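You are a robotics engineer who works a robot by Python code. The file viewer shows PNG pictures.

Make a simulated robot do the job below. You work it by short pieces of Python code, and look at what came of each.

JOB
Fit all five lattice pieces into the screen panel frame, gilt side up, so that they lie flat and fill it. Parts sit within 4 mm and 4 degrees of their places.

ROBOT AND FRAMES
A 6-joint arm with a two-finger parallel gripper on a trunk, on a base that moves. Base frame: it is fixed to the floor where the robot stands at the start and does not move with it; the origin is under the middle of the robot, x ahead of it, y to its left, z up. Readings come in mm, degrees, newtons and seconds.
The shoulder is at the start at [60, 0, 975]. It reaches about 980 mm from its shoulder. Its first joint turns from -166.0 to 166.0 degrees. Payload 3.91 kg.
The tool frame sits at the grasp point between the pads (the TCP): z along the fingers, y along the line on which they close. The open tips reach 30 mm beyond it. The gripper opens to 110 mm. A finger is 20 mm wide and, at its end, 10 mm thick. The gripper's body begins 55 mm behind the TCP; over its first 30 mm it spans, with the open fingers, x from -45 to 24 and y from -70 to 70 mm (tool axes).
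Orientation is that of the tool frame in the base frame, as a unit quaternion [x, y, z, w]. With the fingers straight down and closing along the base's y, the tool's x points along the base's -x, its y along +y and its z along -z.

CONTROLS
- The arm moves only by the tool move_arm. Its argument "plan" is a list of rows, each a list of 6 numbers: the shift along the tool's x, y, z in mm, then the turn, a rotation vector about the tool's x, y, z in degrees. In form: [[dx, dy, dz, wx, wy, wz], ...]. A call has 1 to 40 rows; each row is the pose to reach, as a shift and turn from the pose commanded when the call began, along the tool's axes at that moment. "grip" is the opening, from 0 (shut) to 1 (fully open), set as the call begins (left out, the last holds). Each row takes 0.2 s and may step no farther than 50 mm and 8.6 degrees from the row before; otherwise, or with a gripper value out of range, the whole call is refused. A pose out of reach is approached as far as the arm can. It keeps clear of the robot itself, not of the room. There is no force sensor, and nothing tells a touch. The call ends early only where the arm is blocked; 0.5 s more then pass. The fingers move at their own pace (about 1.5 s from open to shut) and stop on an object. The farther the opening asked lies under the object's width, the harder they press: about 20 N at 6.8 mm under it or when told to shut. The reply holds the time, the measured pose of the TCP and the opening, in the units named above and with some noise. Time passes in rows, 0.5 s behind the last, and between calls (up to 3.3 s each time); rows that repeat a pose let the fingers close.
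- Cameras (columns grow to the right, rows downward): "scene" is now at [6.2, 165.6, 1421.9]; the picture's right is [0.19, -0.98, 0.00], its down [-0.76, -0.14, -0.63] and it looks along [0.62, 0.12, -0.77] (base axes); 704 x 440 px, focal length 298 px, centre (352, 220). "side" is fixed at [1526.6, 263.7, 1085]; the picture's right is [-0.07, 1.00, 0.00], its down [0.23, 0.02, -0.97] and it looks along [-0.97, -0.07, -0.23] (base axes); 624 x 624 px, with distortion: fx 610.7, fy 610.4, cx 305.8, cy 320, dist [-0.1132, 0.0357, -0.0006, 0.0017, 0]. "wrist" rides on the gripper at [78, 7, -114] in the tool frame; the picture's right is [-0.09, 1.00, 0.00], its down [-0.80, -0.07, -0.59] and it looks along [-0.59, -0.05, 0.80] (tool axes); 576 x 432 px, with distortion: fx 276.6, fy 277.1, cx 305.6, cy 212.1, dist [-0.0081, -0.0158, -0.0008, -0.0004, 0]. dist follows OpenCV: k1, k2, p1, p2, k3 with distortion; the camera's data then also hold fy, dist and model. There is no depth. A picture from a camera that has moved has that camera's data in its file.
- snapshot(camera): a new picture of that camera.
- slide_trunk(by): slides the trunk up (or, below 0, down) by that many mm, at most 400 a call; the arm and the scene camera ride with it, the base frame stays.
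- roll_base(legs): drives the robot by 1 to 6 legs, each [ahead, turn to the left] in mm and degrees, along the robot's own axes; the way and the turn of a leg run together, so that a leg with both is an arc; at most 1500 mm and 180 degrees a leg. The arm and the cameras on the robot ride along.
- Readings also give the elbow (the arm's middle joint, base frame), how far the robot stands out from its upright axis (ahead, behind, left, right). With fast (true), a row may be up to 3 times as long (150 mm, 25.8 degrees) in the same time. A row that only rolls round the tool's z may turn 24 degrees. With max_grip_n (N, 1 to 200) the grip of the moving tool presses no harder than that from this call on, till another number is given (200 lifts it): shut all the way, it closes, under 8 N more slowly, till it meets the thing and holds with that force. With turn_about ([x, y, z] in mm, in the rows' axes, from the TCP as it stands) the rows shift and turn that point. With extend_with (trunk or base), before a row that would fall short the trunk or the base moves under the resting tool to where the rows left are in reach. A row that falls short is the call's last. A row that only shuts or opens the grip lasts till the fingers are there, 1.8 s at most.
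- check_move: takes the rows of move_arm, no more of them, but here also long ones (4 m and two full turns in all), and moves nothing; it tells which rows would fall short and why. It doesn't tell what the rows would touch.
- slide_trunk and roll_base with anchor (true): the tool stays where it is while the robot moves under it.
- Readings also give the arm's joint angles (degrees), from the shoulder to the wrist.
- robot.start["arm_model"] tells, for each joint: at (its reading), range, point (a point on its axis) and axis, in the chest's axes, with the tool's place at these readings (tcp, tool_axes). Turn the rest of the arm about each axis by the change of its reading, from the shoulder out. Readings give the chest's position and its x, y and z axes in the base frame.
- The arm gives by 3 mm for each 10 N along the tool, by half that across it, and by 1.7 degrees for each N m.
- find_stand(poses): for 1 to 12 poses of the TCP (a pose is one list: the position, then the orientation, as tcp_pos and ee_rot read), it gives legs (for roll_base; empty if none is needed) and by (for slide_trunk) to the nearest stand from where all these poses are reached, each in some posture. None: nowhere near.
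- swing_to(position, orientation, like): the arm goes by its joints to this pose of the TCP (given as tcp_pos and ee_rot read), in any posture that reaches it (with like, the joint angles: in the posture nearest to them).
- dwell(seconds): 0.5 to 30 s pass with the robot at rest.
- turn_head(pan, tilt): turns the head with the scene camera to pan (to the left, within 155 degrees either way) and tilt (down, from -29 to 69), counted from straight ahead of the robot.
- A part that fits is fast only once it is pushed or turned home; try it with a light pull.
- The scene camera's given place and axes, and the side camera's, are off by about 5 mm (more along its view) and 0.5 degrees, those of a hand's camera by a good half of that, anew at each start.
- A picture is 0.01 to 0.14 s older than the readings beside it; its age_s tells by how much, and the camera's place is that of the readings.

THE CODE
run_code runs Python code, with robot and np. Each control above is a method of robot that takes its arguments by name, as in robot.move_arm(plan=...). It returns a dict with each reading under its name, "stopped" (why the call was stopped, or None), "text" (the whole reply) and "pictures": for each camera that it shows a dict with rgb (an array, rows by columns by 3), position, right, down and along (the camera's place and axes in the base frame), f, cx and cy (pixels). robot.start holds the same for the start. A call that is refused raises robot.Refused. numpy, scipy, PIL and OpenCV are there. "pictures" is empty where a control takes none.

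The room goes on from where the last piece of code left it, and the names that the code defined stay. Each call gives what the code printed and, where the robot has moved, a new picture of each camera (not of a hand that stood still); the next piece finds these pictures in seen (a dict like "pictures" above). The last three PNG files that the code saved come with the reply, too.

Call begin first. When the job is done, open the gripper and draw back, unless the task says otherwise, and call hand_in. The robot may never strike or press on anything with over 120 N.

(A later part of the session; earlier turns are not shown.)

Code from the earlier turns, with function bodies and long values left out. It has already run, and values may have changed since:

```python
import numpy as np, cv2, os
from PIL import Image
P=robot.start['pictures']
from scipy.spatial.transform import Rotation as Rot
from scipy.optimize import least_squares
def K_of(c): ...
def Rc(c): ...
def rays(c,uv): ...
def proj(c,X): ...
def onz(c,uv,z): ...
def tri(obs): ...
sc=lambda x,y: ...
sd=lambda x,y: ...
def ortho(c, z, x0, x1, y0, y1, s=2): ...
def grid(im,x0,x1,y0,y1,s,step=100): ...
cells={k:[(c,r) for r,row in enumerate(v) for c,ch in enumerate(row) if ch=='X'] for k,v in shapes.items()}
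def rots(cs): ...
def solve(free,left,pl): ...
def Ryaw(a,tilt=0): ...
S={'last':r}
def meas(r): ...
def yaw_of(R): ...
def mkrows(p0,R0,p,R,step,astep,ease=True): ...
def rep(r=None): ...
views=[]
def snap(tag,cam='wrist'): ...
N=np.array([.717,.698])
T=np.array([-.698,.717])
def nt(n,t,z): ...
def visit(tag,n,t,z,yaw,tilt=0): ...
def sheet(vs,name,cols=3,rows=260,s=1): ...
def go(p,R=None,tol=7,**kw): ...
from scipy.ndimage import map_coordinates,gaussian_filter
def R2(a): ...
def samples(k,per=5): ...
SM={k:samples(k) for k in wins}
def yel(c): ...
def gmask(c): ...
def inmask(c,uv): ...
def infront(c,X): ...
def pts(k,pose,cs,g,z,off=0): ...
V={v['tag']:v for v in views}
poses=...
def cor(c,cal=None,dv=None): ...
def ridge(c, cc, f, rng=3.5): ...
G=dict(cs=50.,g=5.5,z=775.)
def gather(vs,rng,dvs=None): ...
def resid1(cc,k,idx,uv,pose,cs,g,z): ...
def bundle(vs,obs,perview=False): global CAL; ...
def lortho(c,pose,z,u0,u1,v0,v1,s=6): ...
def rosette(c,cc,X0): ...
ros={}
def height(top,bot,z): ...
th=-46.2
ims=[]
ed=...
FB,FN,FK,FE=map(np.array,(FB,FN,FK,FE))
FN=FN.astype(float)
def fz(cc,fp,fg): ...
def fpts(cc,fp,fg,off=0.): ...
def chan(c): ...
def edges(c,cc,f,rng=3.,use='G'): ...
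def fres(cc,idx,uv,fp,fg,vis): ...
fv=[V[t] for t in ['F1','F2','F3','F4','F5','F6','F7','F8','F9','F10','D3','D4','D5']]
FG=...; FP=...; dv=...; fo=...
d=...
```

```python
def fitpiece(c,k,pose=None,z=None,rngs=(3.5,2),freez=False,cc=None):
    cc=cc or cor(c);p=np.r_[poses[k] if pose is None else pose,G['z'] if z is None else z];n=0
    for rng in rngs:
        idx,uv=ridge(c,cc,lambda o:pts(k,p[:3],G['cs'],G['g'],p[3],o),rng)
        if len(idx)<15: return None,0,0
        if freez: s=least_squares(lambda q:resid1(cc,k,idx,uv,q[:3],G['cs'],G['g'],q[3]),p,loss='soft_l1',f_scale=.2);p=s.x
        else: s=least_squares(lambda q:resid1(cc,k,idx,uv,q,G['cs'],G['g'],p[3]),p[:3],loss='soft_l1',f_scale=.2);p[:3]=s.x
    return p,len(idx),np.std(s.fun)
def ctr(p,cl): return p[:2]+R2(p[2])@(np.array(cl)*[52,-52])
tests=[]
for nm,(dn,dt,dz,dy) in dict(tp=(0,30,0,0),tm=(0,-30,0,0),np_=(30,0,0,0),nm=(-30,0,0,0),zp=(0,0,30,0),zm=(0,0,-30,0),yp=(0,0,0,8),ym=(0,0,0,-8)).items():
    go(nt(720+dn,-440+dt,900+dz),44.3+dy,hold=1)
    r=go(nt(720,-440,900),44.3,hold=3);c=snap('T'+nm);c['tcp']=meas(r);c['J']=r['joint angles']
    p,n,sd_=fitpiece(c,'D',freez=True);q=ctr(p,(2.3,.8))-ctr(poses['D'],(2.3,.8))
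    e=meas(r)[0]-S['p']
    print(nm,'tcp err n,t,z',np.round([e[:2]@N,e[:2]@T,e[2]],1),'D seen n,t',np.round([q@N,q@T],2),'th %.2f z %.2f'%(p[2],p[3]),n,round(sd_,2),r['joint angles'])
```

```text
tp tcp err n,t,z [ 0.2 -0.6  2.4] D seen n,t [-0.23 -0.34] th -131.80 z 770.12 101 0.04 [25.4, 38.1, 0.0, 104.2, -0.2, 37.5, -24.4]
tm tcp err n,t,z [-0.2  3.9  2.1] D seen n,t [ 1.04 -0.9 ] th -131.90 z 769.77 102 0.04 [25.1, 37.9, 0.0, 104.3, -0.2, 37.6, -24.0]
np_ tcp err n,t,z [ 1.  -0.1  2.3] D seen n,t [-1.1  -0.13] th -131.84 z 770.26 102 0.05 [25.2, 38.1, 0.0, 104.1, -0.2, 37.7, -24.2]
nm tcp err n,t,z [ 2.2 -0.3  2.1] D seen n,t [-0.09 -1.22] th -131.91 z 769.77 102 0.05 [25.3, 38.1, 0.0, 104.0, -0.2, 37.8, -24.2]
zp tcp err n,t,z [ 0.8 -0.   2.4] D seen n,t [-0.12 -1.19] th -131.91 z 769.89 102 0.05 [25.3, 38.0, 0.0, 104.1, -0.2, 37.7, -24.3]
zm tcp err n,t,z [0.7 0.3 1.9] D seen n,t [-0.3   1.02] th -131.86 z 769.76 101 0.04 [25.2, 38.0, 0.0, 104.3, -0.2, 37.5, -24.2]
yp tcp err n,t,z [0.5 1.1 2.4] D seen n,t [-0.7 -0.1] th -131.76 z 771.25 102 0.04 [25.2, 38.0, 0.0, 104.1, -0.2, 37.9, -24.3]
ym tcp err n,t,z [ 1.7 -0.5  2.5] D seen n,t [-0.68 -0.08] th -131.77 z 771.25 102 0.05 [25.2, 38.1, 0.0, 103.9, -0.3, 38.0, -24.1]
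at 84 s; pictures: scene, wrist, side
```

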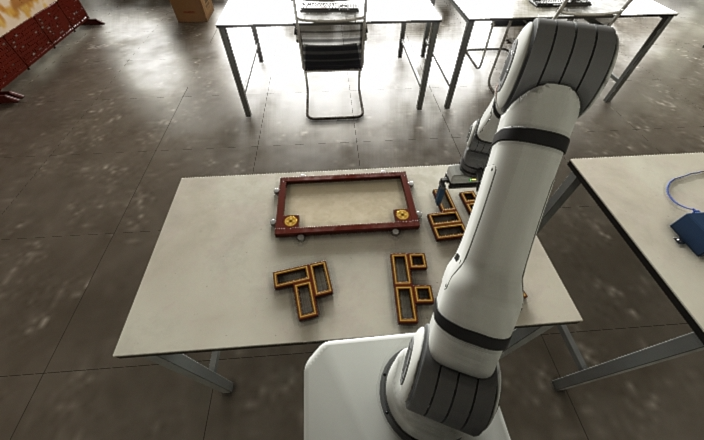

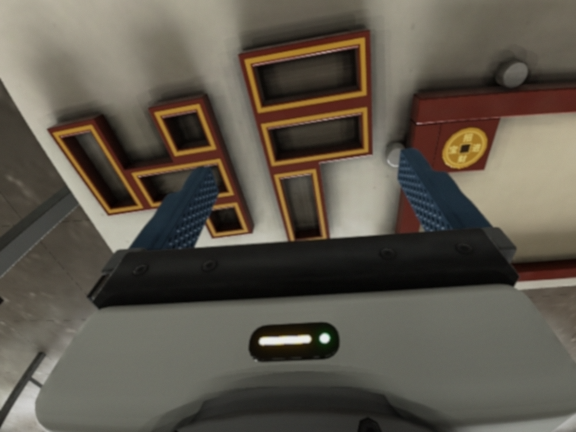

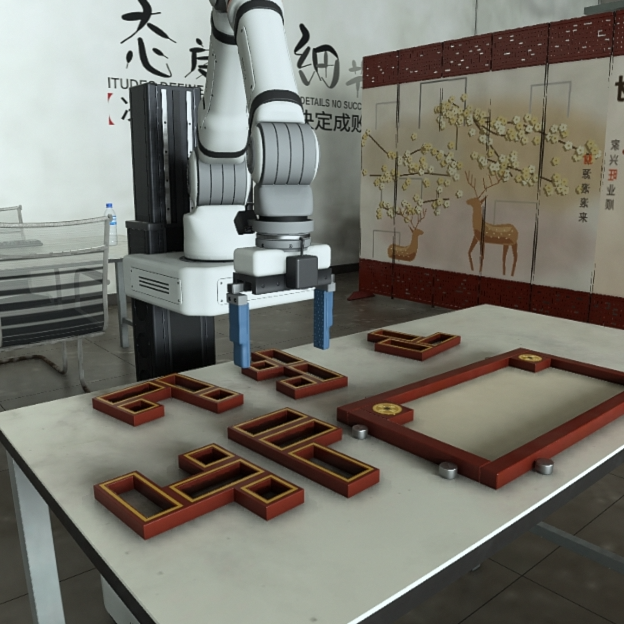

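```python
G['cs']=52.0;G['g']=6.71;G['z']=770.4
vv=[v for v in views if 'tcp' in v]
RCT=Rot.from_matrix([v['tcp'][1].T@Rc(v).T for v in vv]).mean().as_matrix()
PCT=np.mean([v['tcp'][1].T@(v['position']-v['tcp'][0]) for v in vv],0);print(PCT,RCT.round(4))
def toolof(c):
    R=Rc(c).T@RCT.T;return c['position']-R@PCT,R
def mkmask(c,opening):
    m=np.ones((432,576),np.uint8)
    cv2.fillPoly(m,[np.array([(0,432),(0,300),(100,245),(125,243),(202,241),(418,226),(492,222),(520,228),(576,300),(576,432)])],0)
    p,R=toolof(c);cc=cor(c)
    for sg in(-1,1):
        X=[(x,sg*(opening/2+y),z) for x in(-11.5,11.5) for y,z in[(-2,31),(11.5,31),(-2,-50),(20,-50),(18,12)]]
        uv=proj(cc,np.array(X)@R.T+p);cv2.fillConvexPoly(m,cv2.convexHull(uv.round().astype(np.int32)),0)
    m[:2]=0;m[:,:3]=0;m[:,-3:]=0;c['mask']=m
def look(tag):
    c=snap(tag);mkmask(c,S['last']['opening']);c['p'],c['R']=toolof(c);S['p'],S['R']=c['p'].copy(),c['R'].copy();return c
def overlay(c,items,name,s=3,rows=260):
    im=cv2.resize(c['rgb'][:rows],None,fx=s,fy=s,interpolation=cv2.INTER_CUBIC)
    cs_,_=cv2.findContours(cv2.resize(c['mask'][:rows],None,fx=s,fy=s,interpolation=0),cv2.RETR_LIST,cv2.CHAIN_APPROX_SIMPLE);cv2.drawContours(im,cs_,-1,(255,0,255),1)
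    for uv,col in items:
        for u,v in uv:
            if abs(u)<2000 and abs(v)<2000:cv2.circle(im,(int(round((u+.5)*s-.5)),int(round((v+.5)*s-.5))),1,col,-1)
    Image.fromarray(im).save(name);return im
# grasp point (cells), tool yaw minus piece angle, target origin (cells), quarter turns clockwise
GR={'B':((2,1.5),90,(1,2),0),'A':((1,1.5),270,(7,4),2),'C':((2.5,2),0,(5,3),3),'D':((2,0.5),90,(1,0),0),'E':((1.5,1),180,(3,-1),1)}
def target(k,fp=None):
    fp=FP if fp is None else fp
    return np.r_[ctr(fp,GR[k][2]),fp[2]-90*GR[k][3]]
for k in GR:
    t=target(k);cc_=[np.floor(((ctr(t,(a+.5,b+.5))-FP[:2])@R2(FP[2]))/[52,-52]).astype(int).tolist() for a,b in cells[k]]
    print(k,cc_,(t[2]+GR[k][1])%360,(poses[k][2]+GR[k][1]))
S['p'],S['R']=meas(S['last'])
k='B';g=ctr(poses[k],GR[k][0]);yw=poses[k][2]+GR[k][1]
go(np.r_[g,890],yw,grip=40/110,hold=2);rep()
c=look('B2');p,n,sd_=fitpiece(c,k,freez=True);print(p,n,sd_,poses[k])
overlay(c,[(proj(cor(c),pts(k,p[:3],52,G['g'],p[3])),(0,255,255))],'a.png');
```

```text
[  78.76761757    7.49929154 -113.11341739] [[-8.880e-02 -8.007e-01 -5.925e-01]
 [ 9.961e-01 -7.130e-02 -5.290e-02]
 [ 2.000e-04 -5.949e-01  8.038e-01]]
B [[1, 2], [3, 2], [1, 3], [2, 3], [3, 3], [4, 3]] 44.10611352201894 -48.86411203232632
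A [[6, 3], [5, 3], [6, 2], [5, 2], [4, 2], [6, 1]] 44.106113522018944 144.6291471863503
C [[5, 1], [5, 0], [6, 0], [7, 2], [7, 1], [7, 0]] 44.106113522018916 -124.93950378781048
D [[1, 0], [2, 0], [3, 0], [4, 0], [3, 1], [4, 1]] 44.10611352201894 -41.789843696190076
E [[2, 0], [2, 1], [1, 0], [0, -1], [0, 0], [0, 1]] 44.106113522018944 48.67420208095561
t 87.2 p [558.6 179.4 889.1] err [15.   1.2 -0.9] rot err [-0.31  0.14  5.43] yaw -43.43 open 39.6 J [9.1, 20.2, 0.0, 146.7, -1.0, 13.3, 80.3]
t: 87.2
tcp_pos: [558.6, 179.4, 889.1]
ee_rot: [0.37, 0.929, -0.003, 0.0]
opening: 39.6
joint angles: [9.1, 20.2, 0.0, 146.7, -1.0, 13.3, 80.3]
elbow: [461.1, 108.8, 1443.8]
out of reach, approached as far as the arm can: row 13 (row 13: joint 3 at its end (1 is at the shoulder); short by 18.0 mm and 5.0 degrees)
joints allow a turn about the tool's z of: [90.0, -250.0]
trunk travel left (down, up): [-510.0, 100.0]
robot x, y, heading: [281.9, -34.2, 44.9]
stands out: [407.0, 260.0, 263.0, 263.0]
chest position: [278.7, -35.5, 1085.2]
chest axes: [[0.7066, 0.7076, -0.0003], [-0.7076, 0.7066, 0.0002], [0.0003, 0.0001, 1.0]]
head pan, tilt: [-5.0, 52.0]
Traceback (most recent call last):
  File "code16", line 35, in <module>
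    go(np.r_[g,890],yw,grip=40/110,hold=2);rep()
    ~~^^^^^^^^^^^^^^^^^^^^^^^^^^^^^^^^^^^^
  File "code9", line 8, in go
    rep();print(r['text']);S['p'],S['R']=pm,Rm;raise RuntimeError('fell short')
                                               ^^^^^^^^^^^^^^^^^^^^^^^^^^^^^^^^
RuntimeError: fell short
at 87 s; pictures: scene, wrist, side
```

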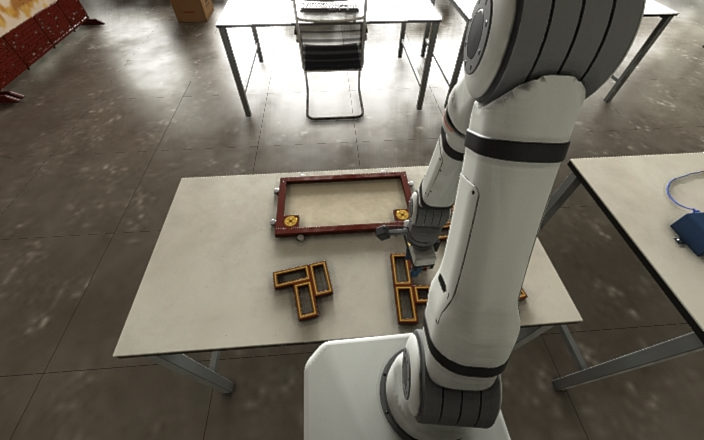

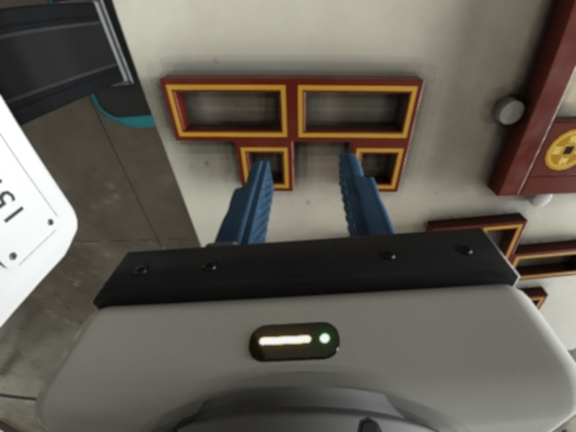

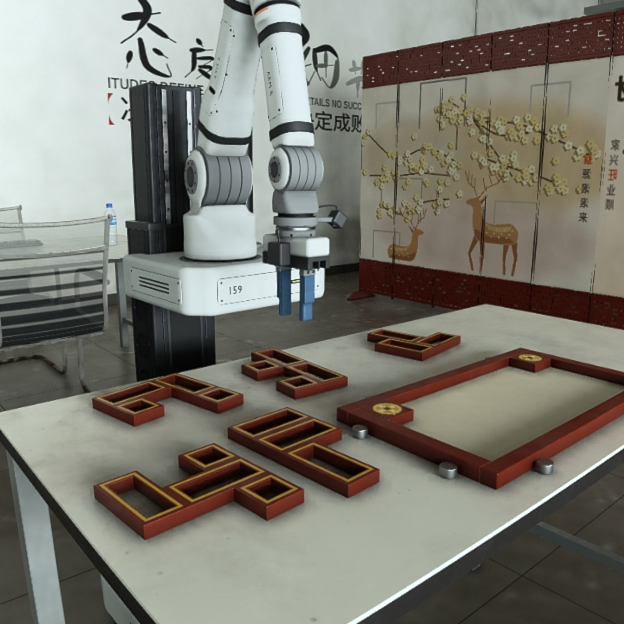

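```python
GR['E']=((1.5,1),180,(3,0),1)
r=robot.roll_base(legs=[[-45,0]]);print(r['text']);S['last']=r;S['p'],S['R']=meas(r)
k='B';g=ctr(poses[k],GR[k][0]);yw=poses[k][2]+GR[k][1]
go(np.r_[g,860],yw,grip=40/110,hold=2);rep()
c=look('B2');p,n,sd_=fitpiece(c,k,freez=True,rngs=(5,3,2));print(p,n,sd_,poses[k])
overlay(c,[(proj(cor(c),pts(k,p[:3],52,G['g'],p[3])),(0,255,255))],'a.png');
```

```text
t: 88.5
tcp_pos: [528.2, 147.3, 889.7]
ee_rot: [0.368, 0.93, -0.003, 0.001]
opening: 39.6
joint angles: [9.2, 20.2, 0.0, 146.6, -0.7, 13.4, 79.8]
elbow: [432.4, 76.9, 1447.5]
trunk travel left (down, up): [-510.0, 100.0]
robot x, y, heading: [246.6, -68.0, 44.9]
stands out: [408.0, 260.0, 263.0, 263.0]
chest position: [248.0, -66.3, 1084.5]
chest axes: [[0.7066, 0.7076, -0.0004], [-0.7076, 0.7066, 0.0], [0.0003, 0.0003, 1.0]]
head pan, tilt: [-5.0, 52.0]
t 89.5 p [543.2 177.8 861.1] err [-0.4 -0.4  1.1] rot err [0.35 0.22 0.09] yaw -48.77 open 39.6 J [6.7, 27.5, 0.0, 141.8, 1.7, 10.6, 85.6]
[ 671.82110741  187.8953916  -138.87656077  770.14694999] 89 0.04635972720207229 [ 673.21218876  187.8376687  -138.86411203]
at 89 s; pictures: scene, wrist, side, a.png
```

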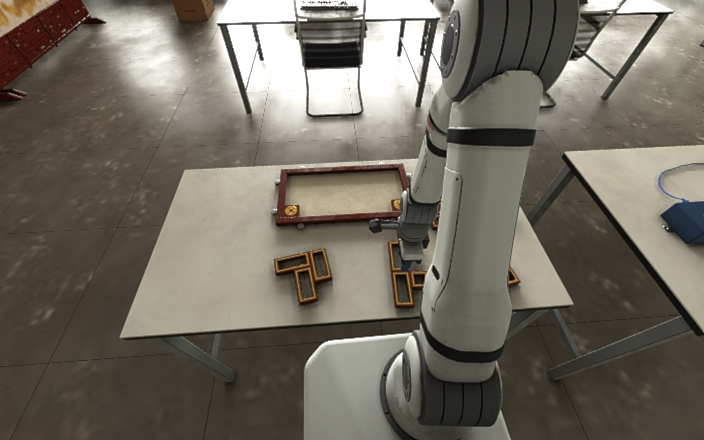

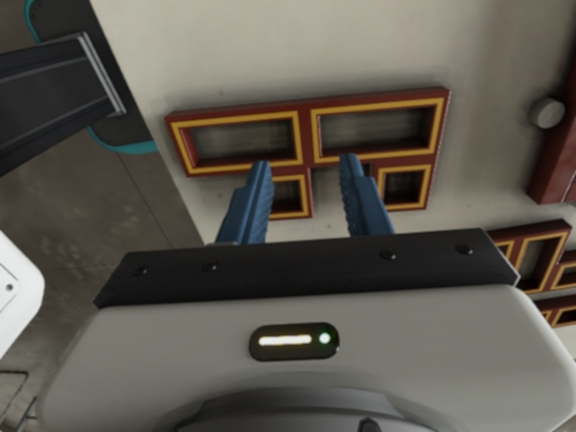

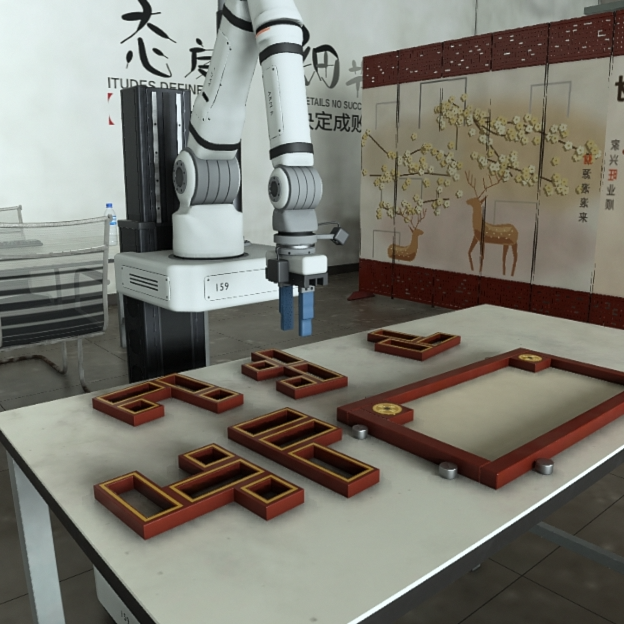

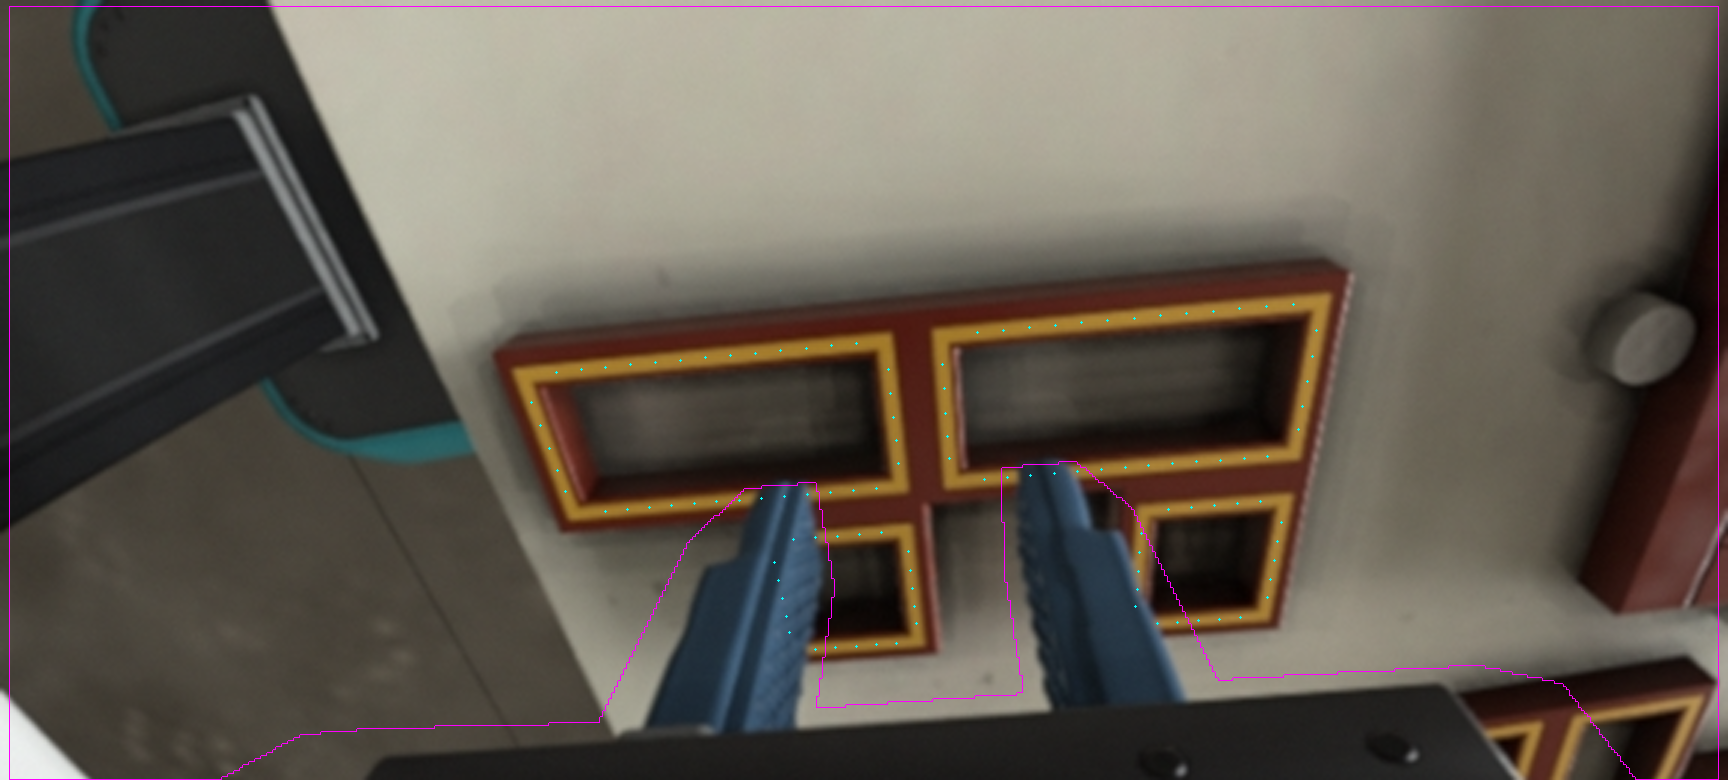

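```python
ims=[]
for v,op in ((V['F7'],110.1),(c,39.6)):
    p_,R_=toolof(v);cc=cor(v)
    for sg in(-1,1):
        X=np.array([(x,sg*(op/2+y),z) for x in(-10,10) for y,z in[(0,30),(10,30),(0,0)]]);uv=proj(cc,X@R_.T+p_)
        u0,v0=(uv[3]-[35,15]).astype(int);im=cv2.resize(v['rgb'][v0:v0+70,u0:u0+70],None,fx=10,fy=10,interpolation=cv2.INTER_CUBIC)
        for u,w in uv:cv2.drawMarker(im,(int((u-u0+.5)*10),int((w-v0+.5)*10)),(255,0,0),0,12)
        ims.append(im);print(u0,v0,uv.round(1).tolist())
sheet(ims,'a.png',2)
```

```text
173 154 [[217.8, 198.0], [202.1, 199.1], [203.5, 229.1], [208.2, 169.3], [191.5, 170.7], [191.0, 198.1]]
365 138 [[396.9, 184.3], [413.7, 183.1], [412.2, 214.5], [400.6, 153.6], [418.7, 152.1], [418.1, 180.7]]
233 149 [[273.7, 193.7], [257.7, 194.9], [268.5, 224.6], [268.2, 164.3], [251.0, 165.8], [261.5, 192.7]]
302 143 [[338.2, 188.8], [354.7, 187.5], [343.6, 219.3], [337.5, 158.7], [355.3, 157.2], [343.3, 186.4]]
at 89 s; pictures: a.png
```

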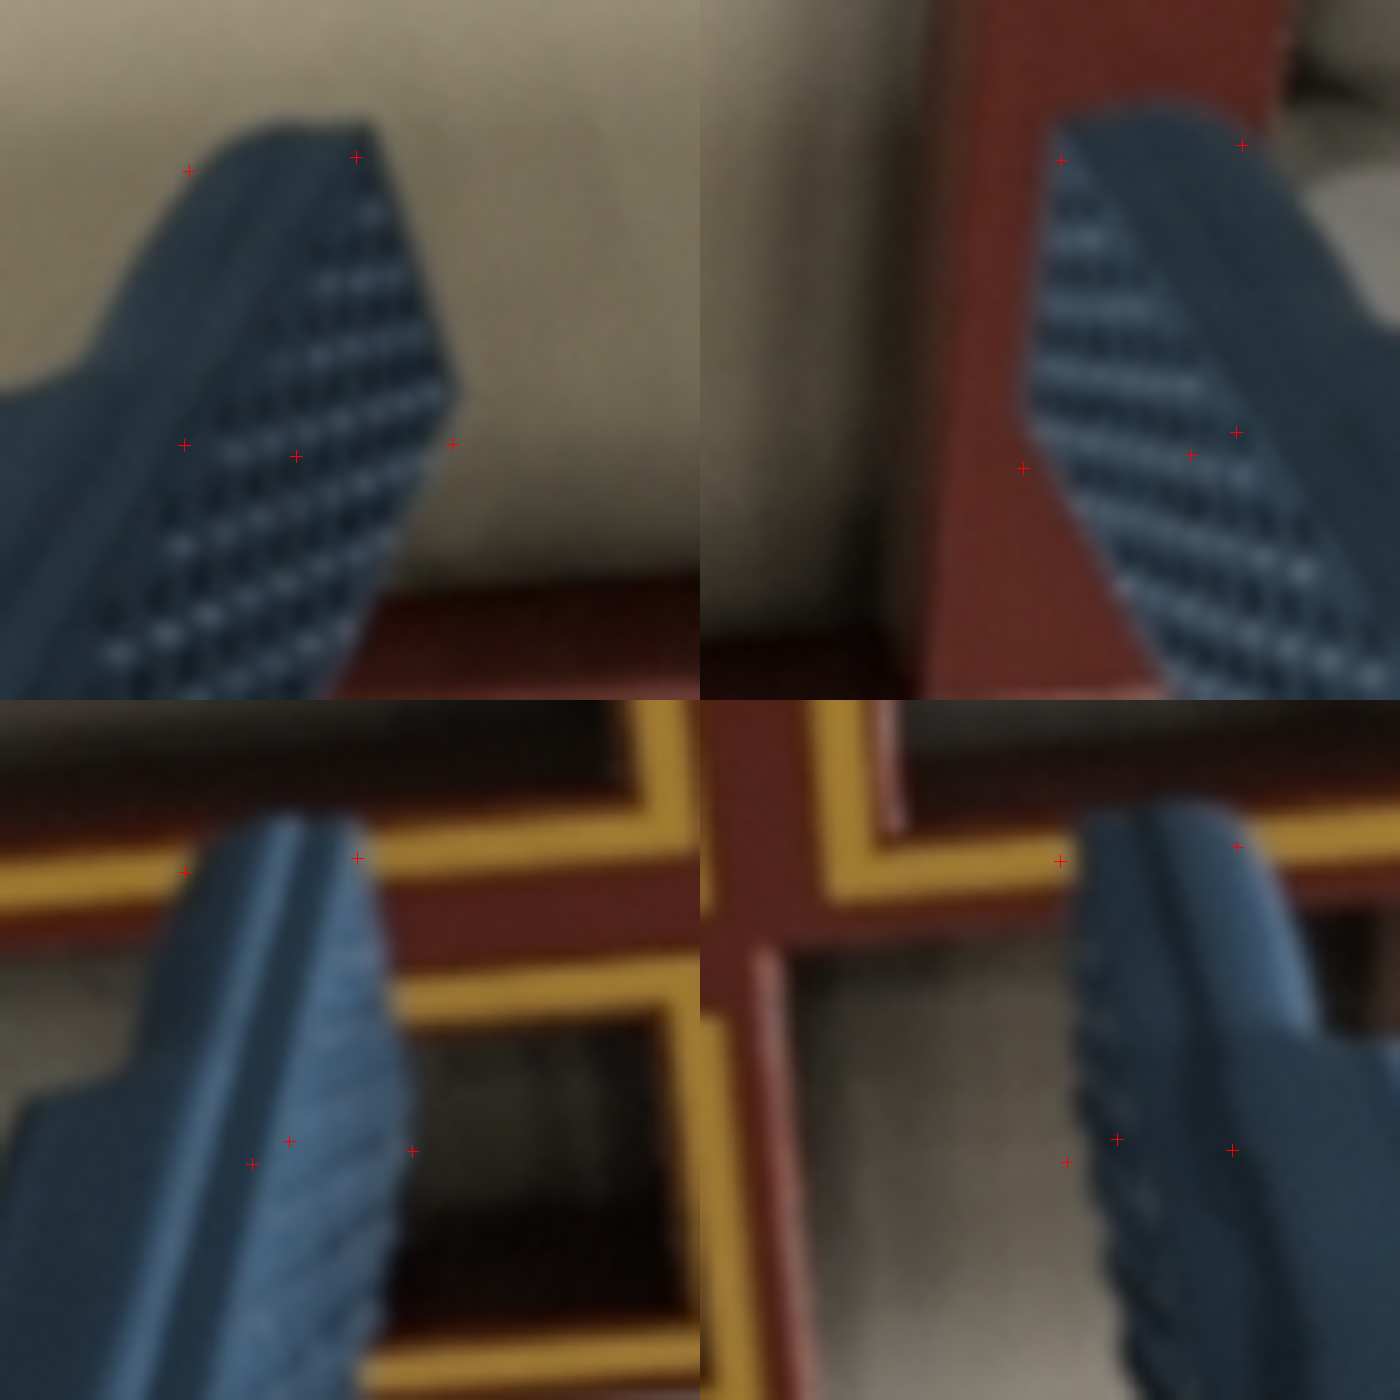

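```python
def mkmask(c,opening):
    m=np.ones((432,576),np.uint8)
    cv2.fillPoly(m,[np.array([(0,432),(0,300),(100,245),(125,243),(202,241),(418,226),(492,222),(520,228),(576,300),(576,432)])],0)
    p,R=toolof(c);cc=cor(c)
    for sg in(-1,1):
        X=[(x+1.2,sg*(opening/2+y)+.5,z+2.8) for x in(-11,11) for y,z in[(-1.5,31),(10,31),(-1.5,-50),(17,-50),(16,8)]]
        uv=proj(cc,np.array(X)@R.T+p);cv2.fillConvexPoly(m,cv2.convexHull(uv.round().astype(np.int32)),0)
    m[:2]=0;m[:,:3]=0;m[:,-3:]=0;c['mask']=m
def aim(k,p):
    yw=p[2]+GR[k][1];R=Ryaw(yw);return ctr(p,GR[k][0])-(R@[1.2,.5,0])[:2],yw
def approach(k,zs=(815,792)):
    for z in zs:
        c=look(k+'ap');p,n,sd_=fitpiece(c,k,freez=True,rngs=(5,3,2));poses[k]=p[:3];g,yw=aim(k,p)
        print('piece',p.round(2),n,round(sd_,2),'off',(g-c['p'][:2]).round(1),'dyaw %.2f'%((yw-yaw_of(c['R'])+180)%360-180),'tcp above top %.1f'%(c['p'][2]-p[3]))
        assert n>40 and sd_<.3
        if z<800: assert np.linalg.norm(g-c['p'][:2])<3.5
        go(np.r_[g,z+p[3]-770.4],yw,step=10,hold=2);rep()
    c=look(k+'ap');p,n,sd_=fitpiece(c,k,freez=True,rngs=(5,3,2));g,yw=aim(k,p)
    print('piece',p.round(2),n,round(sd_,2),'off',(g-c['p'][:2]).round(1),'dyaw %.2f'%((yw-yaw_of(c['R'])+180)%360-180),'tcp above top %.1f'%(c['p'][2]-p[3]))
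    overlay(c,[(proj(cor(c),pts(k,p[:3],52,G['g'],p[3])),(0,255,255))],'a.png');return c
c=approach('B')
```

```text
piece [ 671.82  187.9  -138.87  770.15] 89 0.05 off [1.1 0.1] dyaw 0.03 tcp above top 90.1
t 90.9 p [545.8 178.9 815.1] err [3.2 1.9 0.4] rot err [ 0.01 -0.26 -0.16] yaw -49.03 open 39.6 J [6.5, 35.9, 0.0, 140.5, -2.6, 3.5, 90.2]
piece [ 672.56  188.18 -138.82  769.64] 74 0.03 off [-0.6 -1.1] dyaw 0.10 tcp above top 44.0
t 92.0 p [544.2 178.4 792.1] err [0.9 1.2 0.9] rot err [-0.37  0.29 -0.11] yaw -48.93 open 39.6 J [6.5, 39.9, 0.0, 139.7, -5.2, 0.8, 92.6]
piece [ 672.53  188.55 -138.91  770.36] 65 0.03 off [0.9 0. ] dyaw 0.04 tcp above top 21.7
at 92 s; pictures: scene, wrist, side, a.png
```

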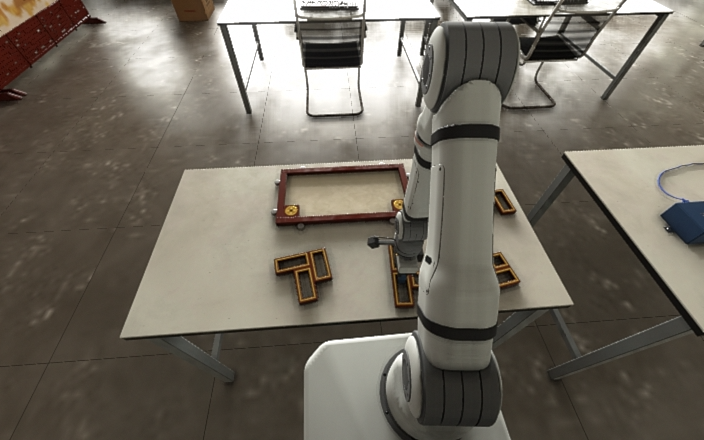

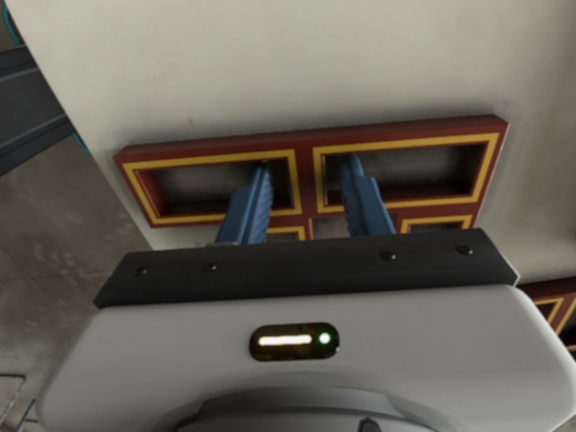

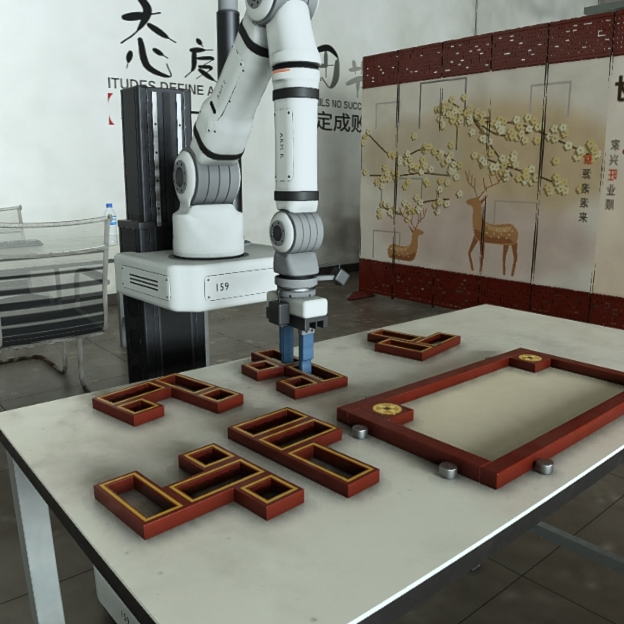

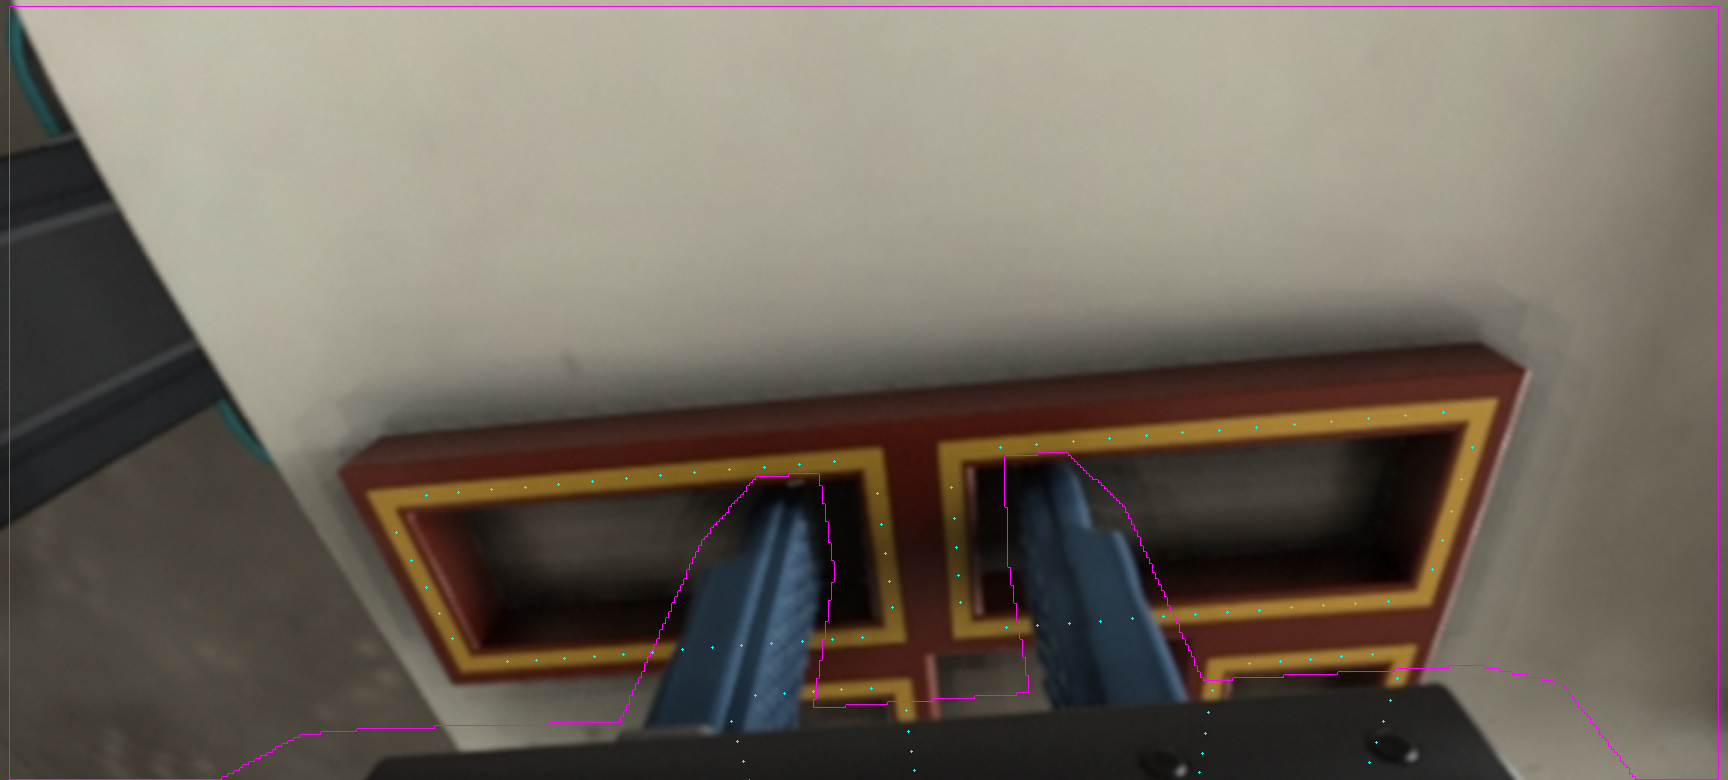

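```python
def fit6(c,k,Tp,Tr,rngs=(4,2)):
    # piece frame (origin Tp, axes Tr) in the world; all six freedoms
    cc=cor(c);C,Nn=SM[k]
    def W(o,Tp,Tr): xy=C*52+Nn*(G['g']+o);return np.c_[xy,np.zeros(len(xy))]@Tr.T+Tp
    for rng in rngs:
        idx,uv=ridge(c,cc,lambda o:W(o,Tp,Tr),rng);d=rays(cc,uv)
        def F(x):
            R=Tr@Rot.from_rotvec(x[3:],degrees=True).as_matrix();o=R.T@(cc['position']-Tp-x[:3]);dl=d@R
            L=o[:2]+dl[:,:2]*(-o[2]/dl[:,2])[:,None];return ((L-C[idx]*52)*Nn[idx]).sum(1)-G['g']
        s=least_squares(F,np.zeros(6),loss='soft_l1',f_scale=.15);Tp=Tp+s.x[:3];Tr=Tr@Rot.from_rotvec(s.x[3:],degrees=True).as_matrix()
    return Tp,Tr,len(idx),np.std(s.fun)
def Rz(a): return Rot.from_euler('z',a,degrees=True).as_matrix()
H={}
def inhand(c,k,show=True):
    Tp,Tr,n,sd_=fit6(c,k,c['p']+c['R']@H['p'],c['R']@H['R'])
    H['p']=c['R'].T@(Tp-c['p']);H['R']=c['R'].T@Tr
    gp=np.r_[np.array(GR[k][0])*[52,-52],0]
    if show:print('in hand: grasp pt',(H['p']+H['R']@gp).round(2),'rot',Rot.from_matrix(H['R']@(Ryaw(GR[k][1]).T).T).as_rotvec(degrees=True).round(2),n,round(sd_,3),'world tilt',np.degrees(Tr[:2,2]).round(2))
    return Tp,Tr
def sethand(c,k):
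    p,n,sd_=fitpiece(c,k,freez=True);H['p']=c['R'].T@(np.r_[p[:2],p[3]]-c['p']);H['R']=c['R'].T@Rz(p[2])
k='B';sethand(c,k);inhand(c,k)
go(S['p'],S['R'],grip=0,hold=6);rep()
c=look('g');inhand(c,k)
go(S['p']+[0,0,25],S['R'],step=6,hold=2);rep()
c=look('g');inhand(c,k)
go(S['p']+[10,10,35],S['R'],step=15,hold=2);rep()
for i in range(3):
    c=look('g');inhand(c,k);print(c['p'].round(2));S['last']=robot.dwell(seconds=.5)
```

```text
in hand: grasp pt [ 0.69  1.32 21.64] rot [-0.38  0.1  -0.05] 65 0.031 world tilt [ 0.01 -0.04]
t 94.0 p [544.2 178.4 791.9] err [ 1.8  0.7 -0.1] rot err [0.02 0.02 0.03] yaw -48.93 open 20.8 J [6.5, 39.9, 0.0, 139.7, -4.8, 0.7, 92.3]
in hand: grasp pt [ 0.67  0.31 21.44] rot [-0.31  0.09 -0.12] 56 0.026 world tilt [ 0.04 -0.01]
t 95.5 p [544.8 177.3 818.2] err [ 2.4 -0.4  1.4] rot err [-0.01  0.02  0.07] yaw -48.93 open 20.8 J [6.6, 35.4, 0.0, 140.6, -0.8, 4.5, 88.1]
in hand: grasp pt [ 0.67  0.36 21.45] rot [-0.27  0.08 -0.11] 56 0.023 world tilt [0.17 0.11]
t 96.7 p [555.1 186.9 852.1] err [1.8 1.1 0.2] rot err [-0.07 -0.13 -0.01] yaw -48.93 open 0.0 J [6.5, 29.7, 0.0, 139.1, -0.4, 11.6, 87.8]
Traceback (most recent call last):
  File "code20", line 30, in <module>
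    c=look('g');inhand(c,k);print(c['p'].round(2));S['last']=robot.dwell(seconds=.5)
                ~~~~~~^^^^^
  File "code20", line 16, in inhand
    Tp,Tr,n,sd_=fit6(c,k,c['p']+c['R']@H['p'],c['R']@H['R'])
                ~~~~^^^^^^^^^^^^^^^^^^^^^^^^^^^^^^^^^^^^^^^^
  File "code20", line 7, in fit6
    idx,uv=ridge(c,cc,lambda o:W(o,Tp,Tr),rng);d=rays(cc,uv)
                                                 ~~~~^^^^^^^
  File "code2", line 11, in rays
    n=cv2.undistortPoints(uv,K,D).reshape(-1,2)
      ~~~~~~~~~~~~~~~~~~~^^^^^^^^
cv2.error: OpenCV(4.12.0) /io/opencv/modules/calib3d/src/undistort.dispatch.cpp:347: error: (-215:Assertion failed) CV_IS_MAT(_src) && CV_IS_MAT(_dst) && (_src->rows == 1 || _src->cols == 1) && (_dst->rows == 1 || _dst->cols == 1) && _src->cols + _src->rows - 1 == _dst->rows + _dst->cols - 1 && (CV_MAT_TYPE(_src->type) == CV_32FC2 || CV_MAT_TYPE(_src->type) == CV_64FC2) && (CV_MAT_TYPE(_dst->type) == CV_32FC2 || CV_MAT_TYPE(_dst->type) == CV_64FC2) in function 'cvUndistortPointsInternal'
at 97 s; pictures: scene, wrist, side
```

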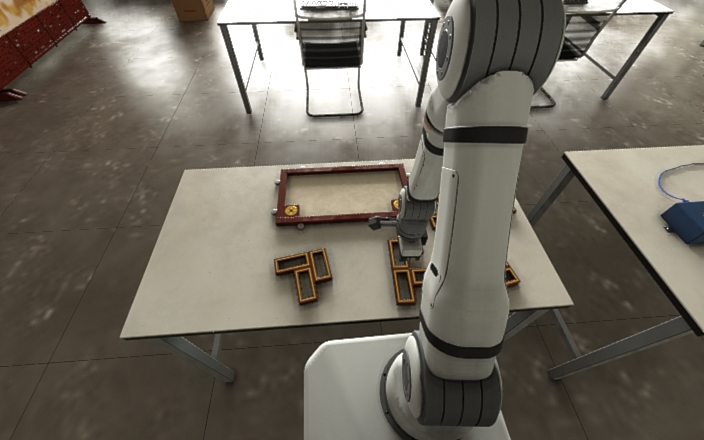

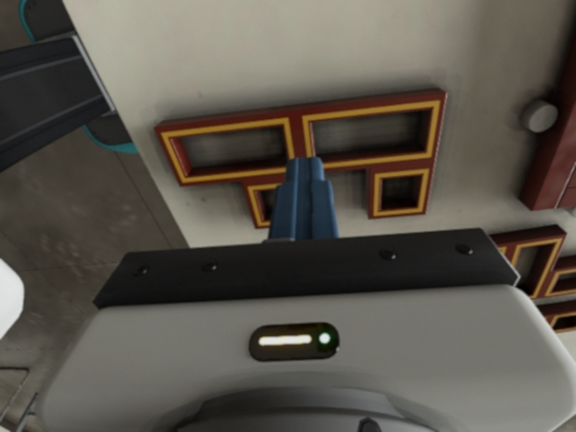

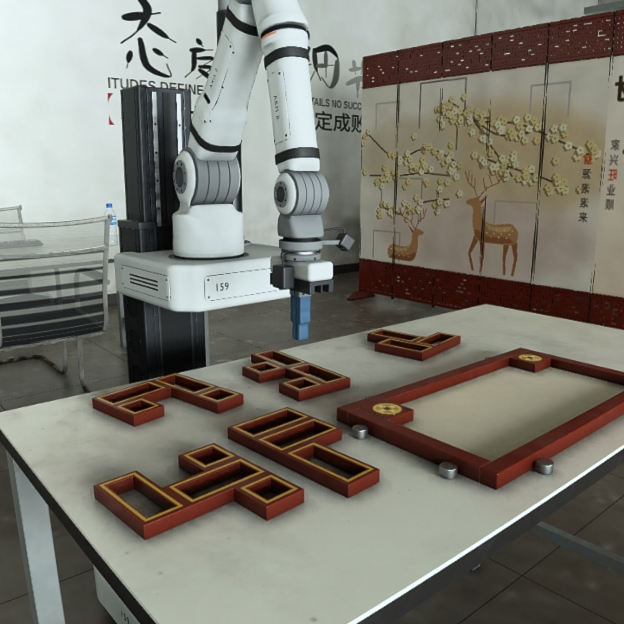

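```python
old=poses['B'].copy()
c=look('Bdrop')
best=None
for dx in(0,5,10):
    for dy in(0,5,10):
        p,n,sd_=fitpiece(c,'B',pose=old+[dx,dy,0],freez=True,rngs=(5,3,2))
        if p is not None and sd_<.15 and (best is None or n>best[1]):best=(p,n,sd_)
print(best,old,'moved',ctr(best[0],(2,1.5))-ctr(old,(2,1.5)))
poses['B']=best[0][:3]
gs=[v for v in views if v['tag']=='g'];print([ (v['p'].round(1),v['age_s']) for v in gs])
sheet(gs[:2],'a.png',1,260,3)
```

```text
(array([ 679.69511094,  193.49838069, -137.31968305,  770.42864404]), 93, np.float64(0.04106535250700395)) [ 672.56275317  188.17570786 -138.82015245] moved [7.4326295  1.93158119]
[(array([542.4, 177.7, 791.8]), 0.034), (array([543.3, 175.8, 816.9]), 0.038), (array([553.3, 185. , 852.4]), 0.042)]
at 97 s; pictures: a.png
```

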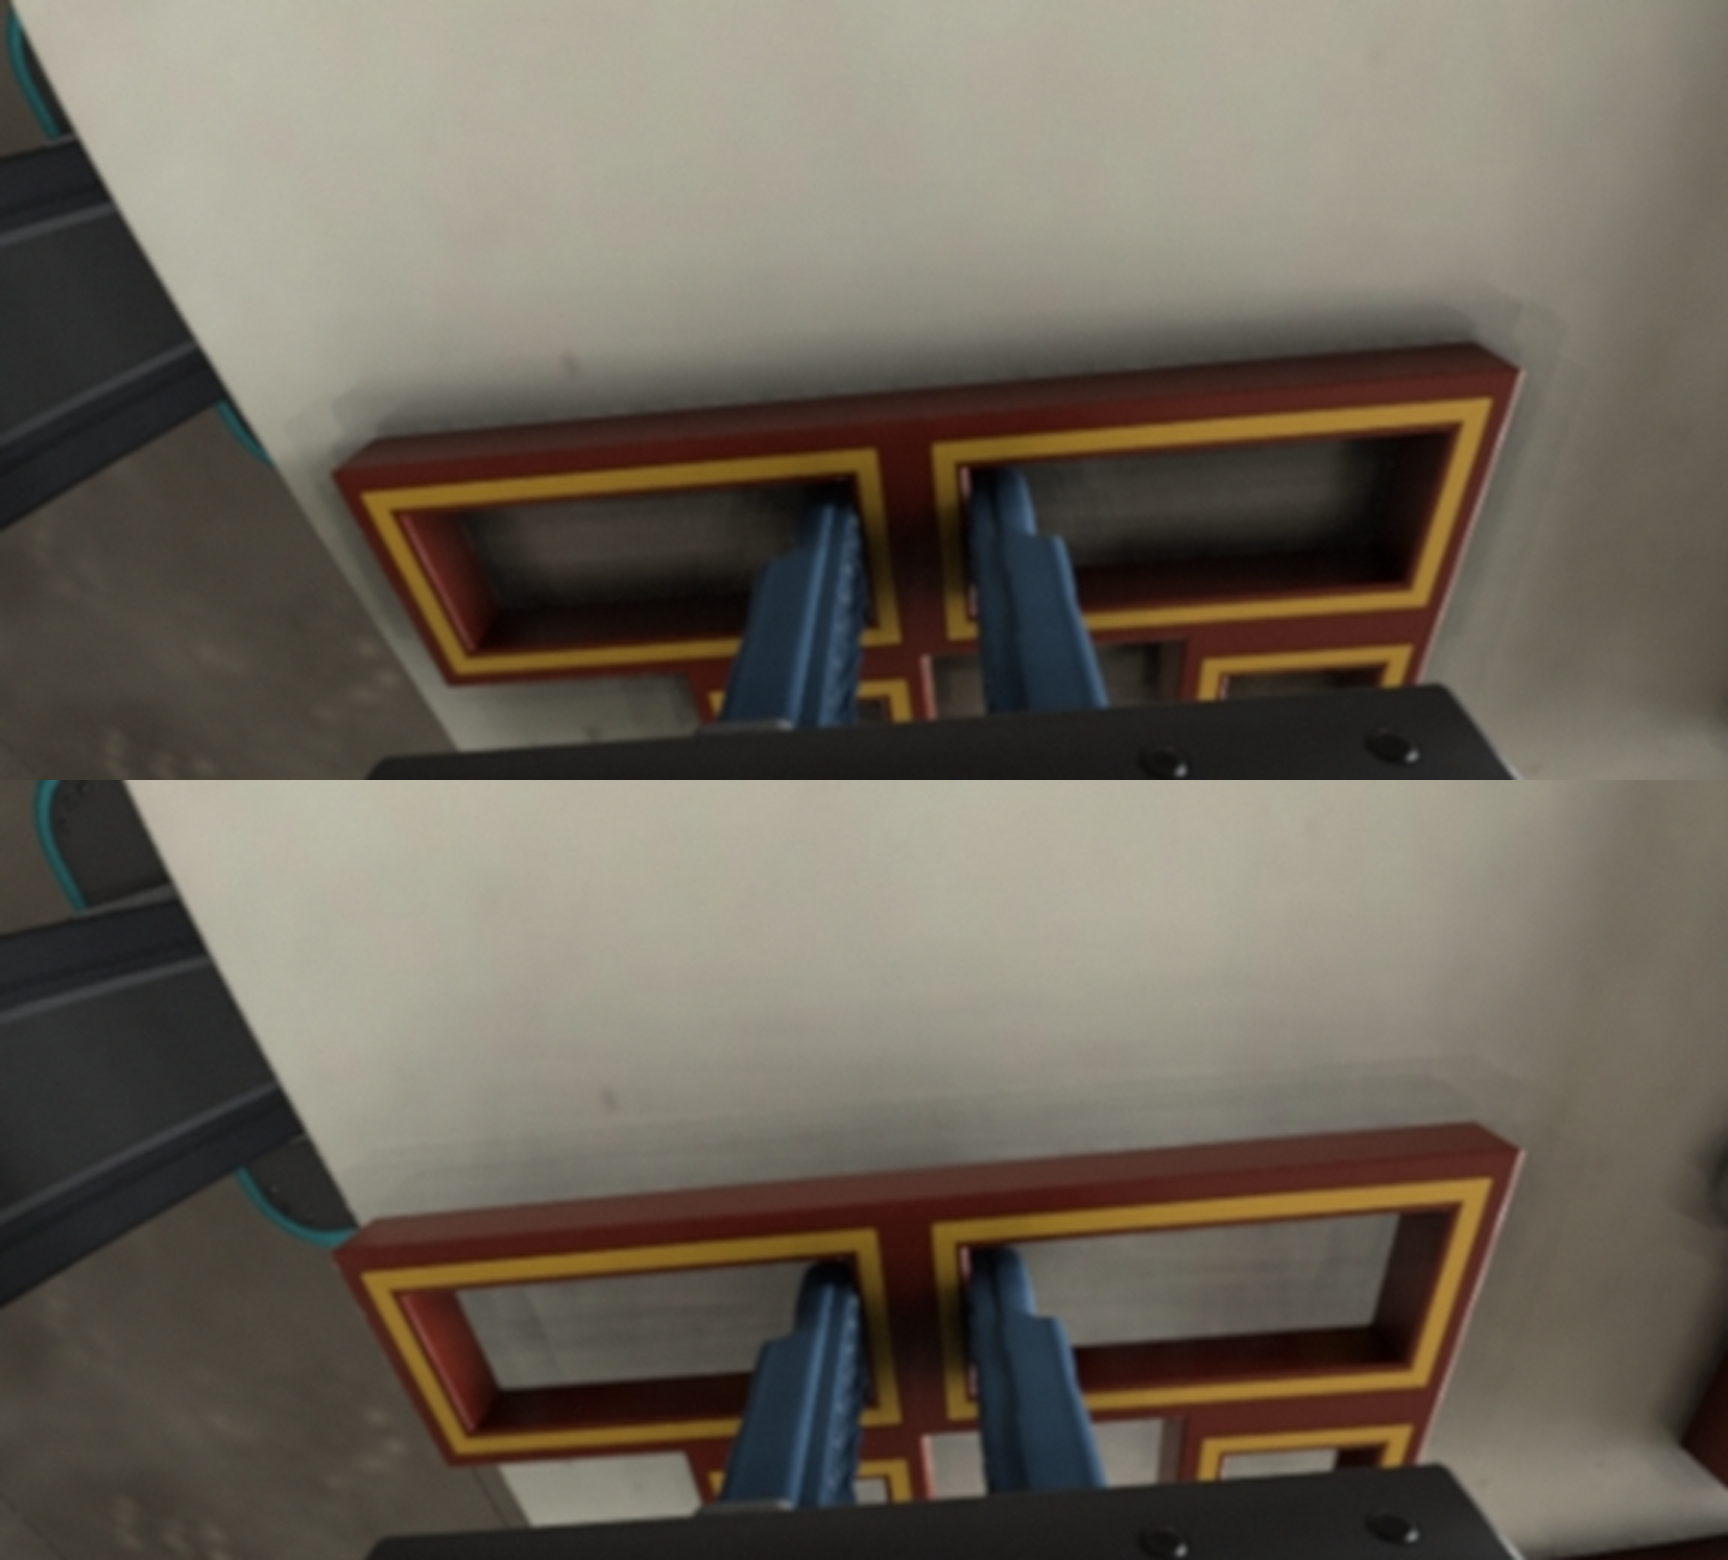

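```python
for v in vv[::3]:print(v['tag'],(v['tcp'][1].T@(v['position']-v['tcp'][0])).round(1),end='; ')
print()
k='B';g,yw=aim(k,poses[k])
go(np.r_[g,852],yw,grip=40/110,hold=4)
c=approach('B',(815,790.5))
sethand(c,k);inhand(c,k)
go(S['p'],S['R'],grip=0,hold=8);rep()
c=look('g');inhand(c,k)
go(S['p']+[0,0,7],S['R'],step=3,hold=2);rep()
c=look('g');inhand(c,k)
S['last']=robot.dwell(seconds=4);c=look('g');inhand(c,k)
go(S['p']+[20,20,0],S['R'],step=15,hold=2);rep();c=look('g');inhand(c,k)
go(S['p']+[-20,-20,0],S['R'],step=15,hold=2);rep();c=look('g');inhand(c,k)
```

```text
F1 [  79.5    7.  -113.3]; B1 [  79.7    5.9 -113.1]; F3 [  79.8    8.5 -112.2]; D4 [  77.5    7.  -113.9]; F4 [  78.6    7.7 -111.9]; F7 [  79.7    7.2 -111.8]; F10 [  77.9    6.9 -112.6]; Tnp_ [  80.5    9.3 -112.8]; Tzm [  80.6    9.3 -112.2]; 
piece [ 680.93  194.57 -137.29  770.67] 87 0.04 off [-0.5 -0.1] dyaw 0.10 tcp above top 81.7
t 99.1 p [551.8 180.9 816.6] err [-0.3  0.8  1.3] rot err [-0.05 -0.1  -0.35] yaw -47.65 open 40.2 J [6.8, 35.9, 0.0, 139.6, -0.8, 4.4, 86.4]
piece [ 680.8   194.54 -137.2   770.33] 74 0.04 off [ 1.3 -0.5] dyaw 0.13 tcp above top 45.0
t 100.2 p [552.9 180.5 790. ] err [ 1.   0.6 -0.4] rot err [ 0.   -0.    0.17] yaw -47.03 open 40.2 J [7.1, 40.4, 0.0, 138.5, -1.7, 1.0, 86.6]
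piece [ 680.71  194.37 -137.14  769.99] 61 0.05 off [-0. -0.] dyaw -0.36 tcp above top 19.7
in hand: grasp pt [ 1.2   0.52 19.68] rot [0.1  0.05 0.41] 61 0.032 world tilt [0.1  0.02]
t 102.6 p [553.  180.6 790.5] err [1.1 1.  0.8] rot err [-0.12  0.05 -0.25] yaw -47.03 open 20.7 J [7.1, 40.4, 0.0, 138.5, -1.6, 1.1, 86.5]
in hand: grasp pt [ 1.18  0.32 20.08] rot [ 0.07  0.09 -0.05] 56 0.028 world tilt [ 0.15 -0.  ]
t 103.7 p [551.4 182.  798.1] err [-0.6  2.3  0.9] rot err [0.06 0.07 0.02] yaw -46.77 open 20.7 J [6.8, 39.3, 0.0, 138.7, -1.0, 2.0, 86.2]
in hand: grasp pt [ 1.17  0.35 20.09] rot [ 0.09  0.09 -0.04] 56 0.029 world tilt [0.11 0.04]
in hand: grasp pt [ 1.18  0.32 20.08] rot [ 0.07  0.12 -0.07] 56 0.025 world tilt [0.11 0.  ]
t 108.6 p [571.2 200.9 796.9] err [ 0.7 -0.7  1.6] rot err [0.09 0.13 0.15] yaw -46.77 open 20.7 J [6.4, 40.0, 0.0, 134.3, -0.2, 5.8, 85.8]
in hand: grasp pt [ 1.18  0.33 20.08] rot [ 0.07  0.1  -0.07] 56 0.025 world tilt [ 0.18 -0.04]
t 109.5 p [551.9 179.8 797.1] err [ 0.9 -1.  -1.2] rot err [-0.01 -0.06 -0.12] yaw -47.03 open 20.7 J [7.2, 39.1, 0.0, 138.9, -0.3, 2.0, 85.2]
in hand: grasp pt [ 1.18  0.32 20.08] rot [ 0.07  0.11 -0.07] 56 0.025 world tilt [ 0.2  -0.07]
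at 110 s; pictures: scene, wrist, side, a.png
```

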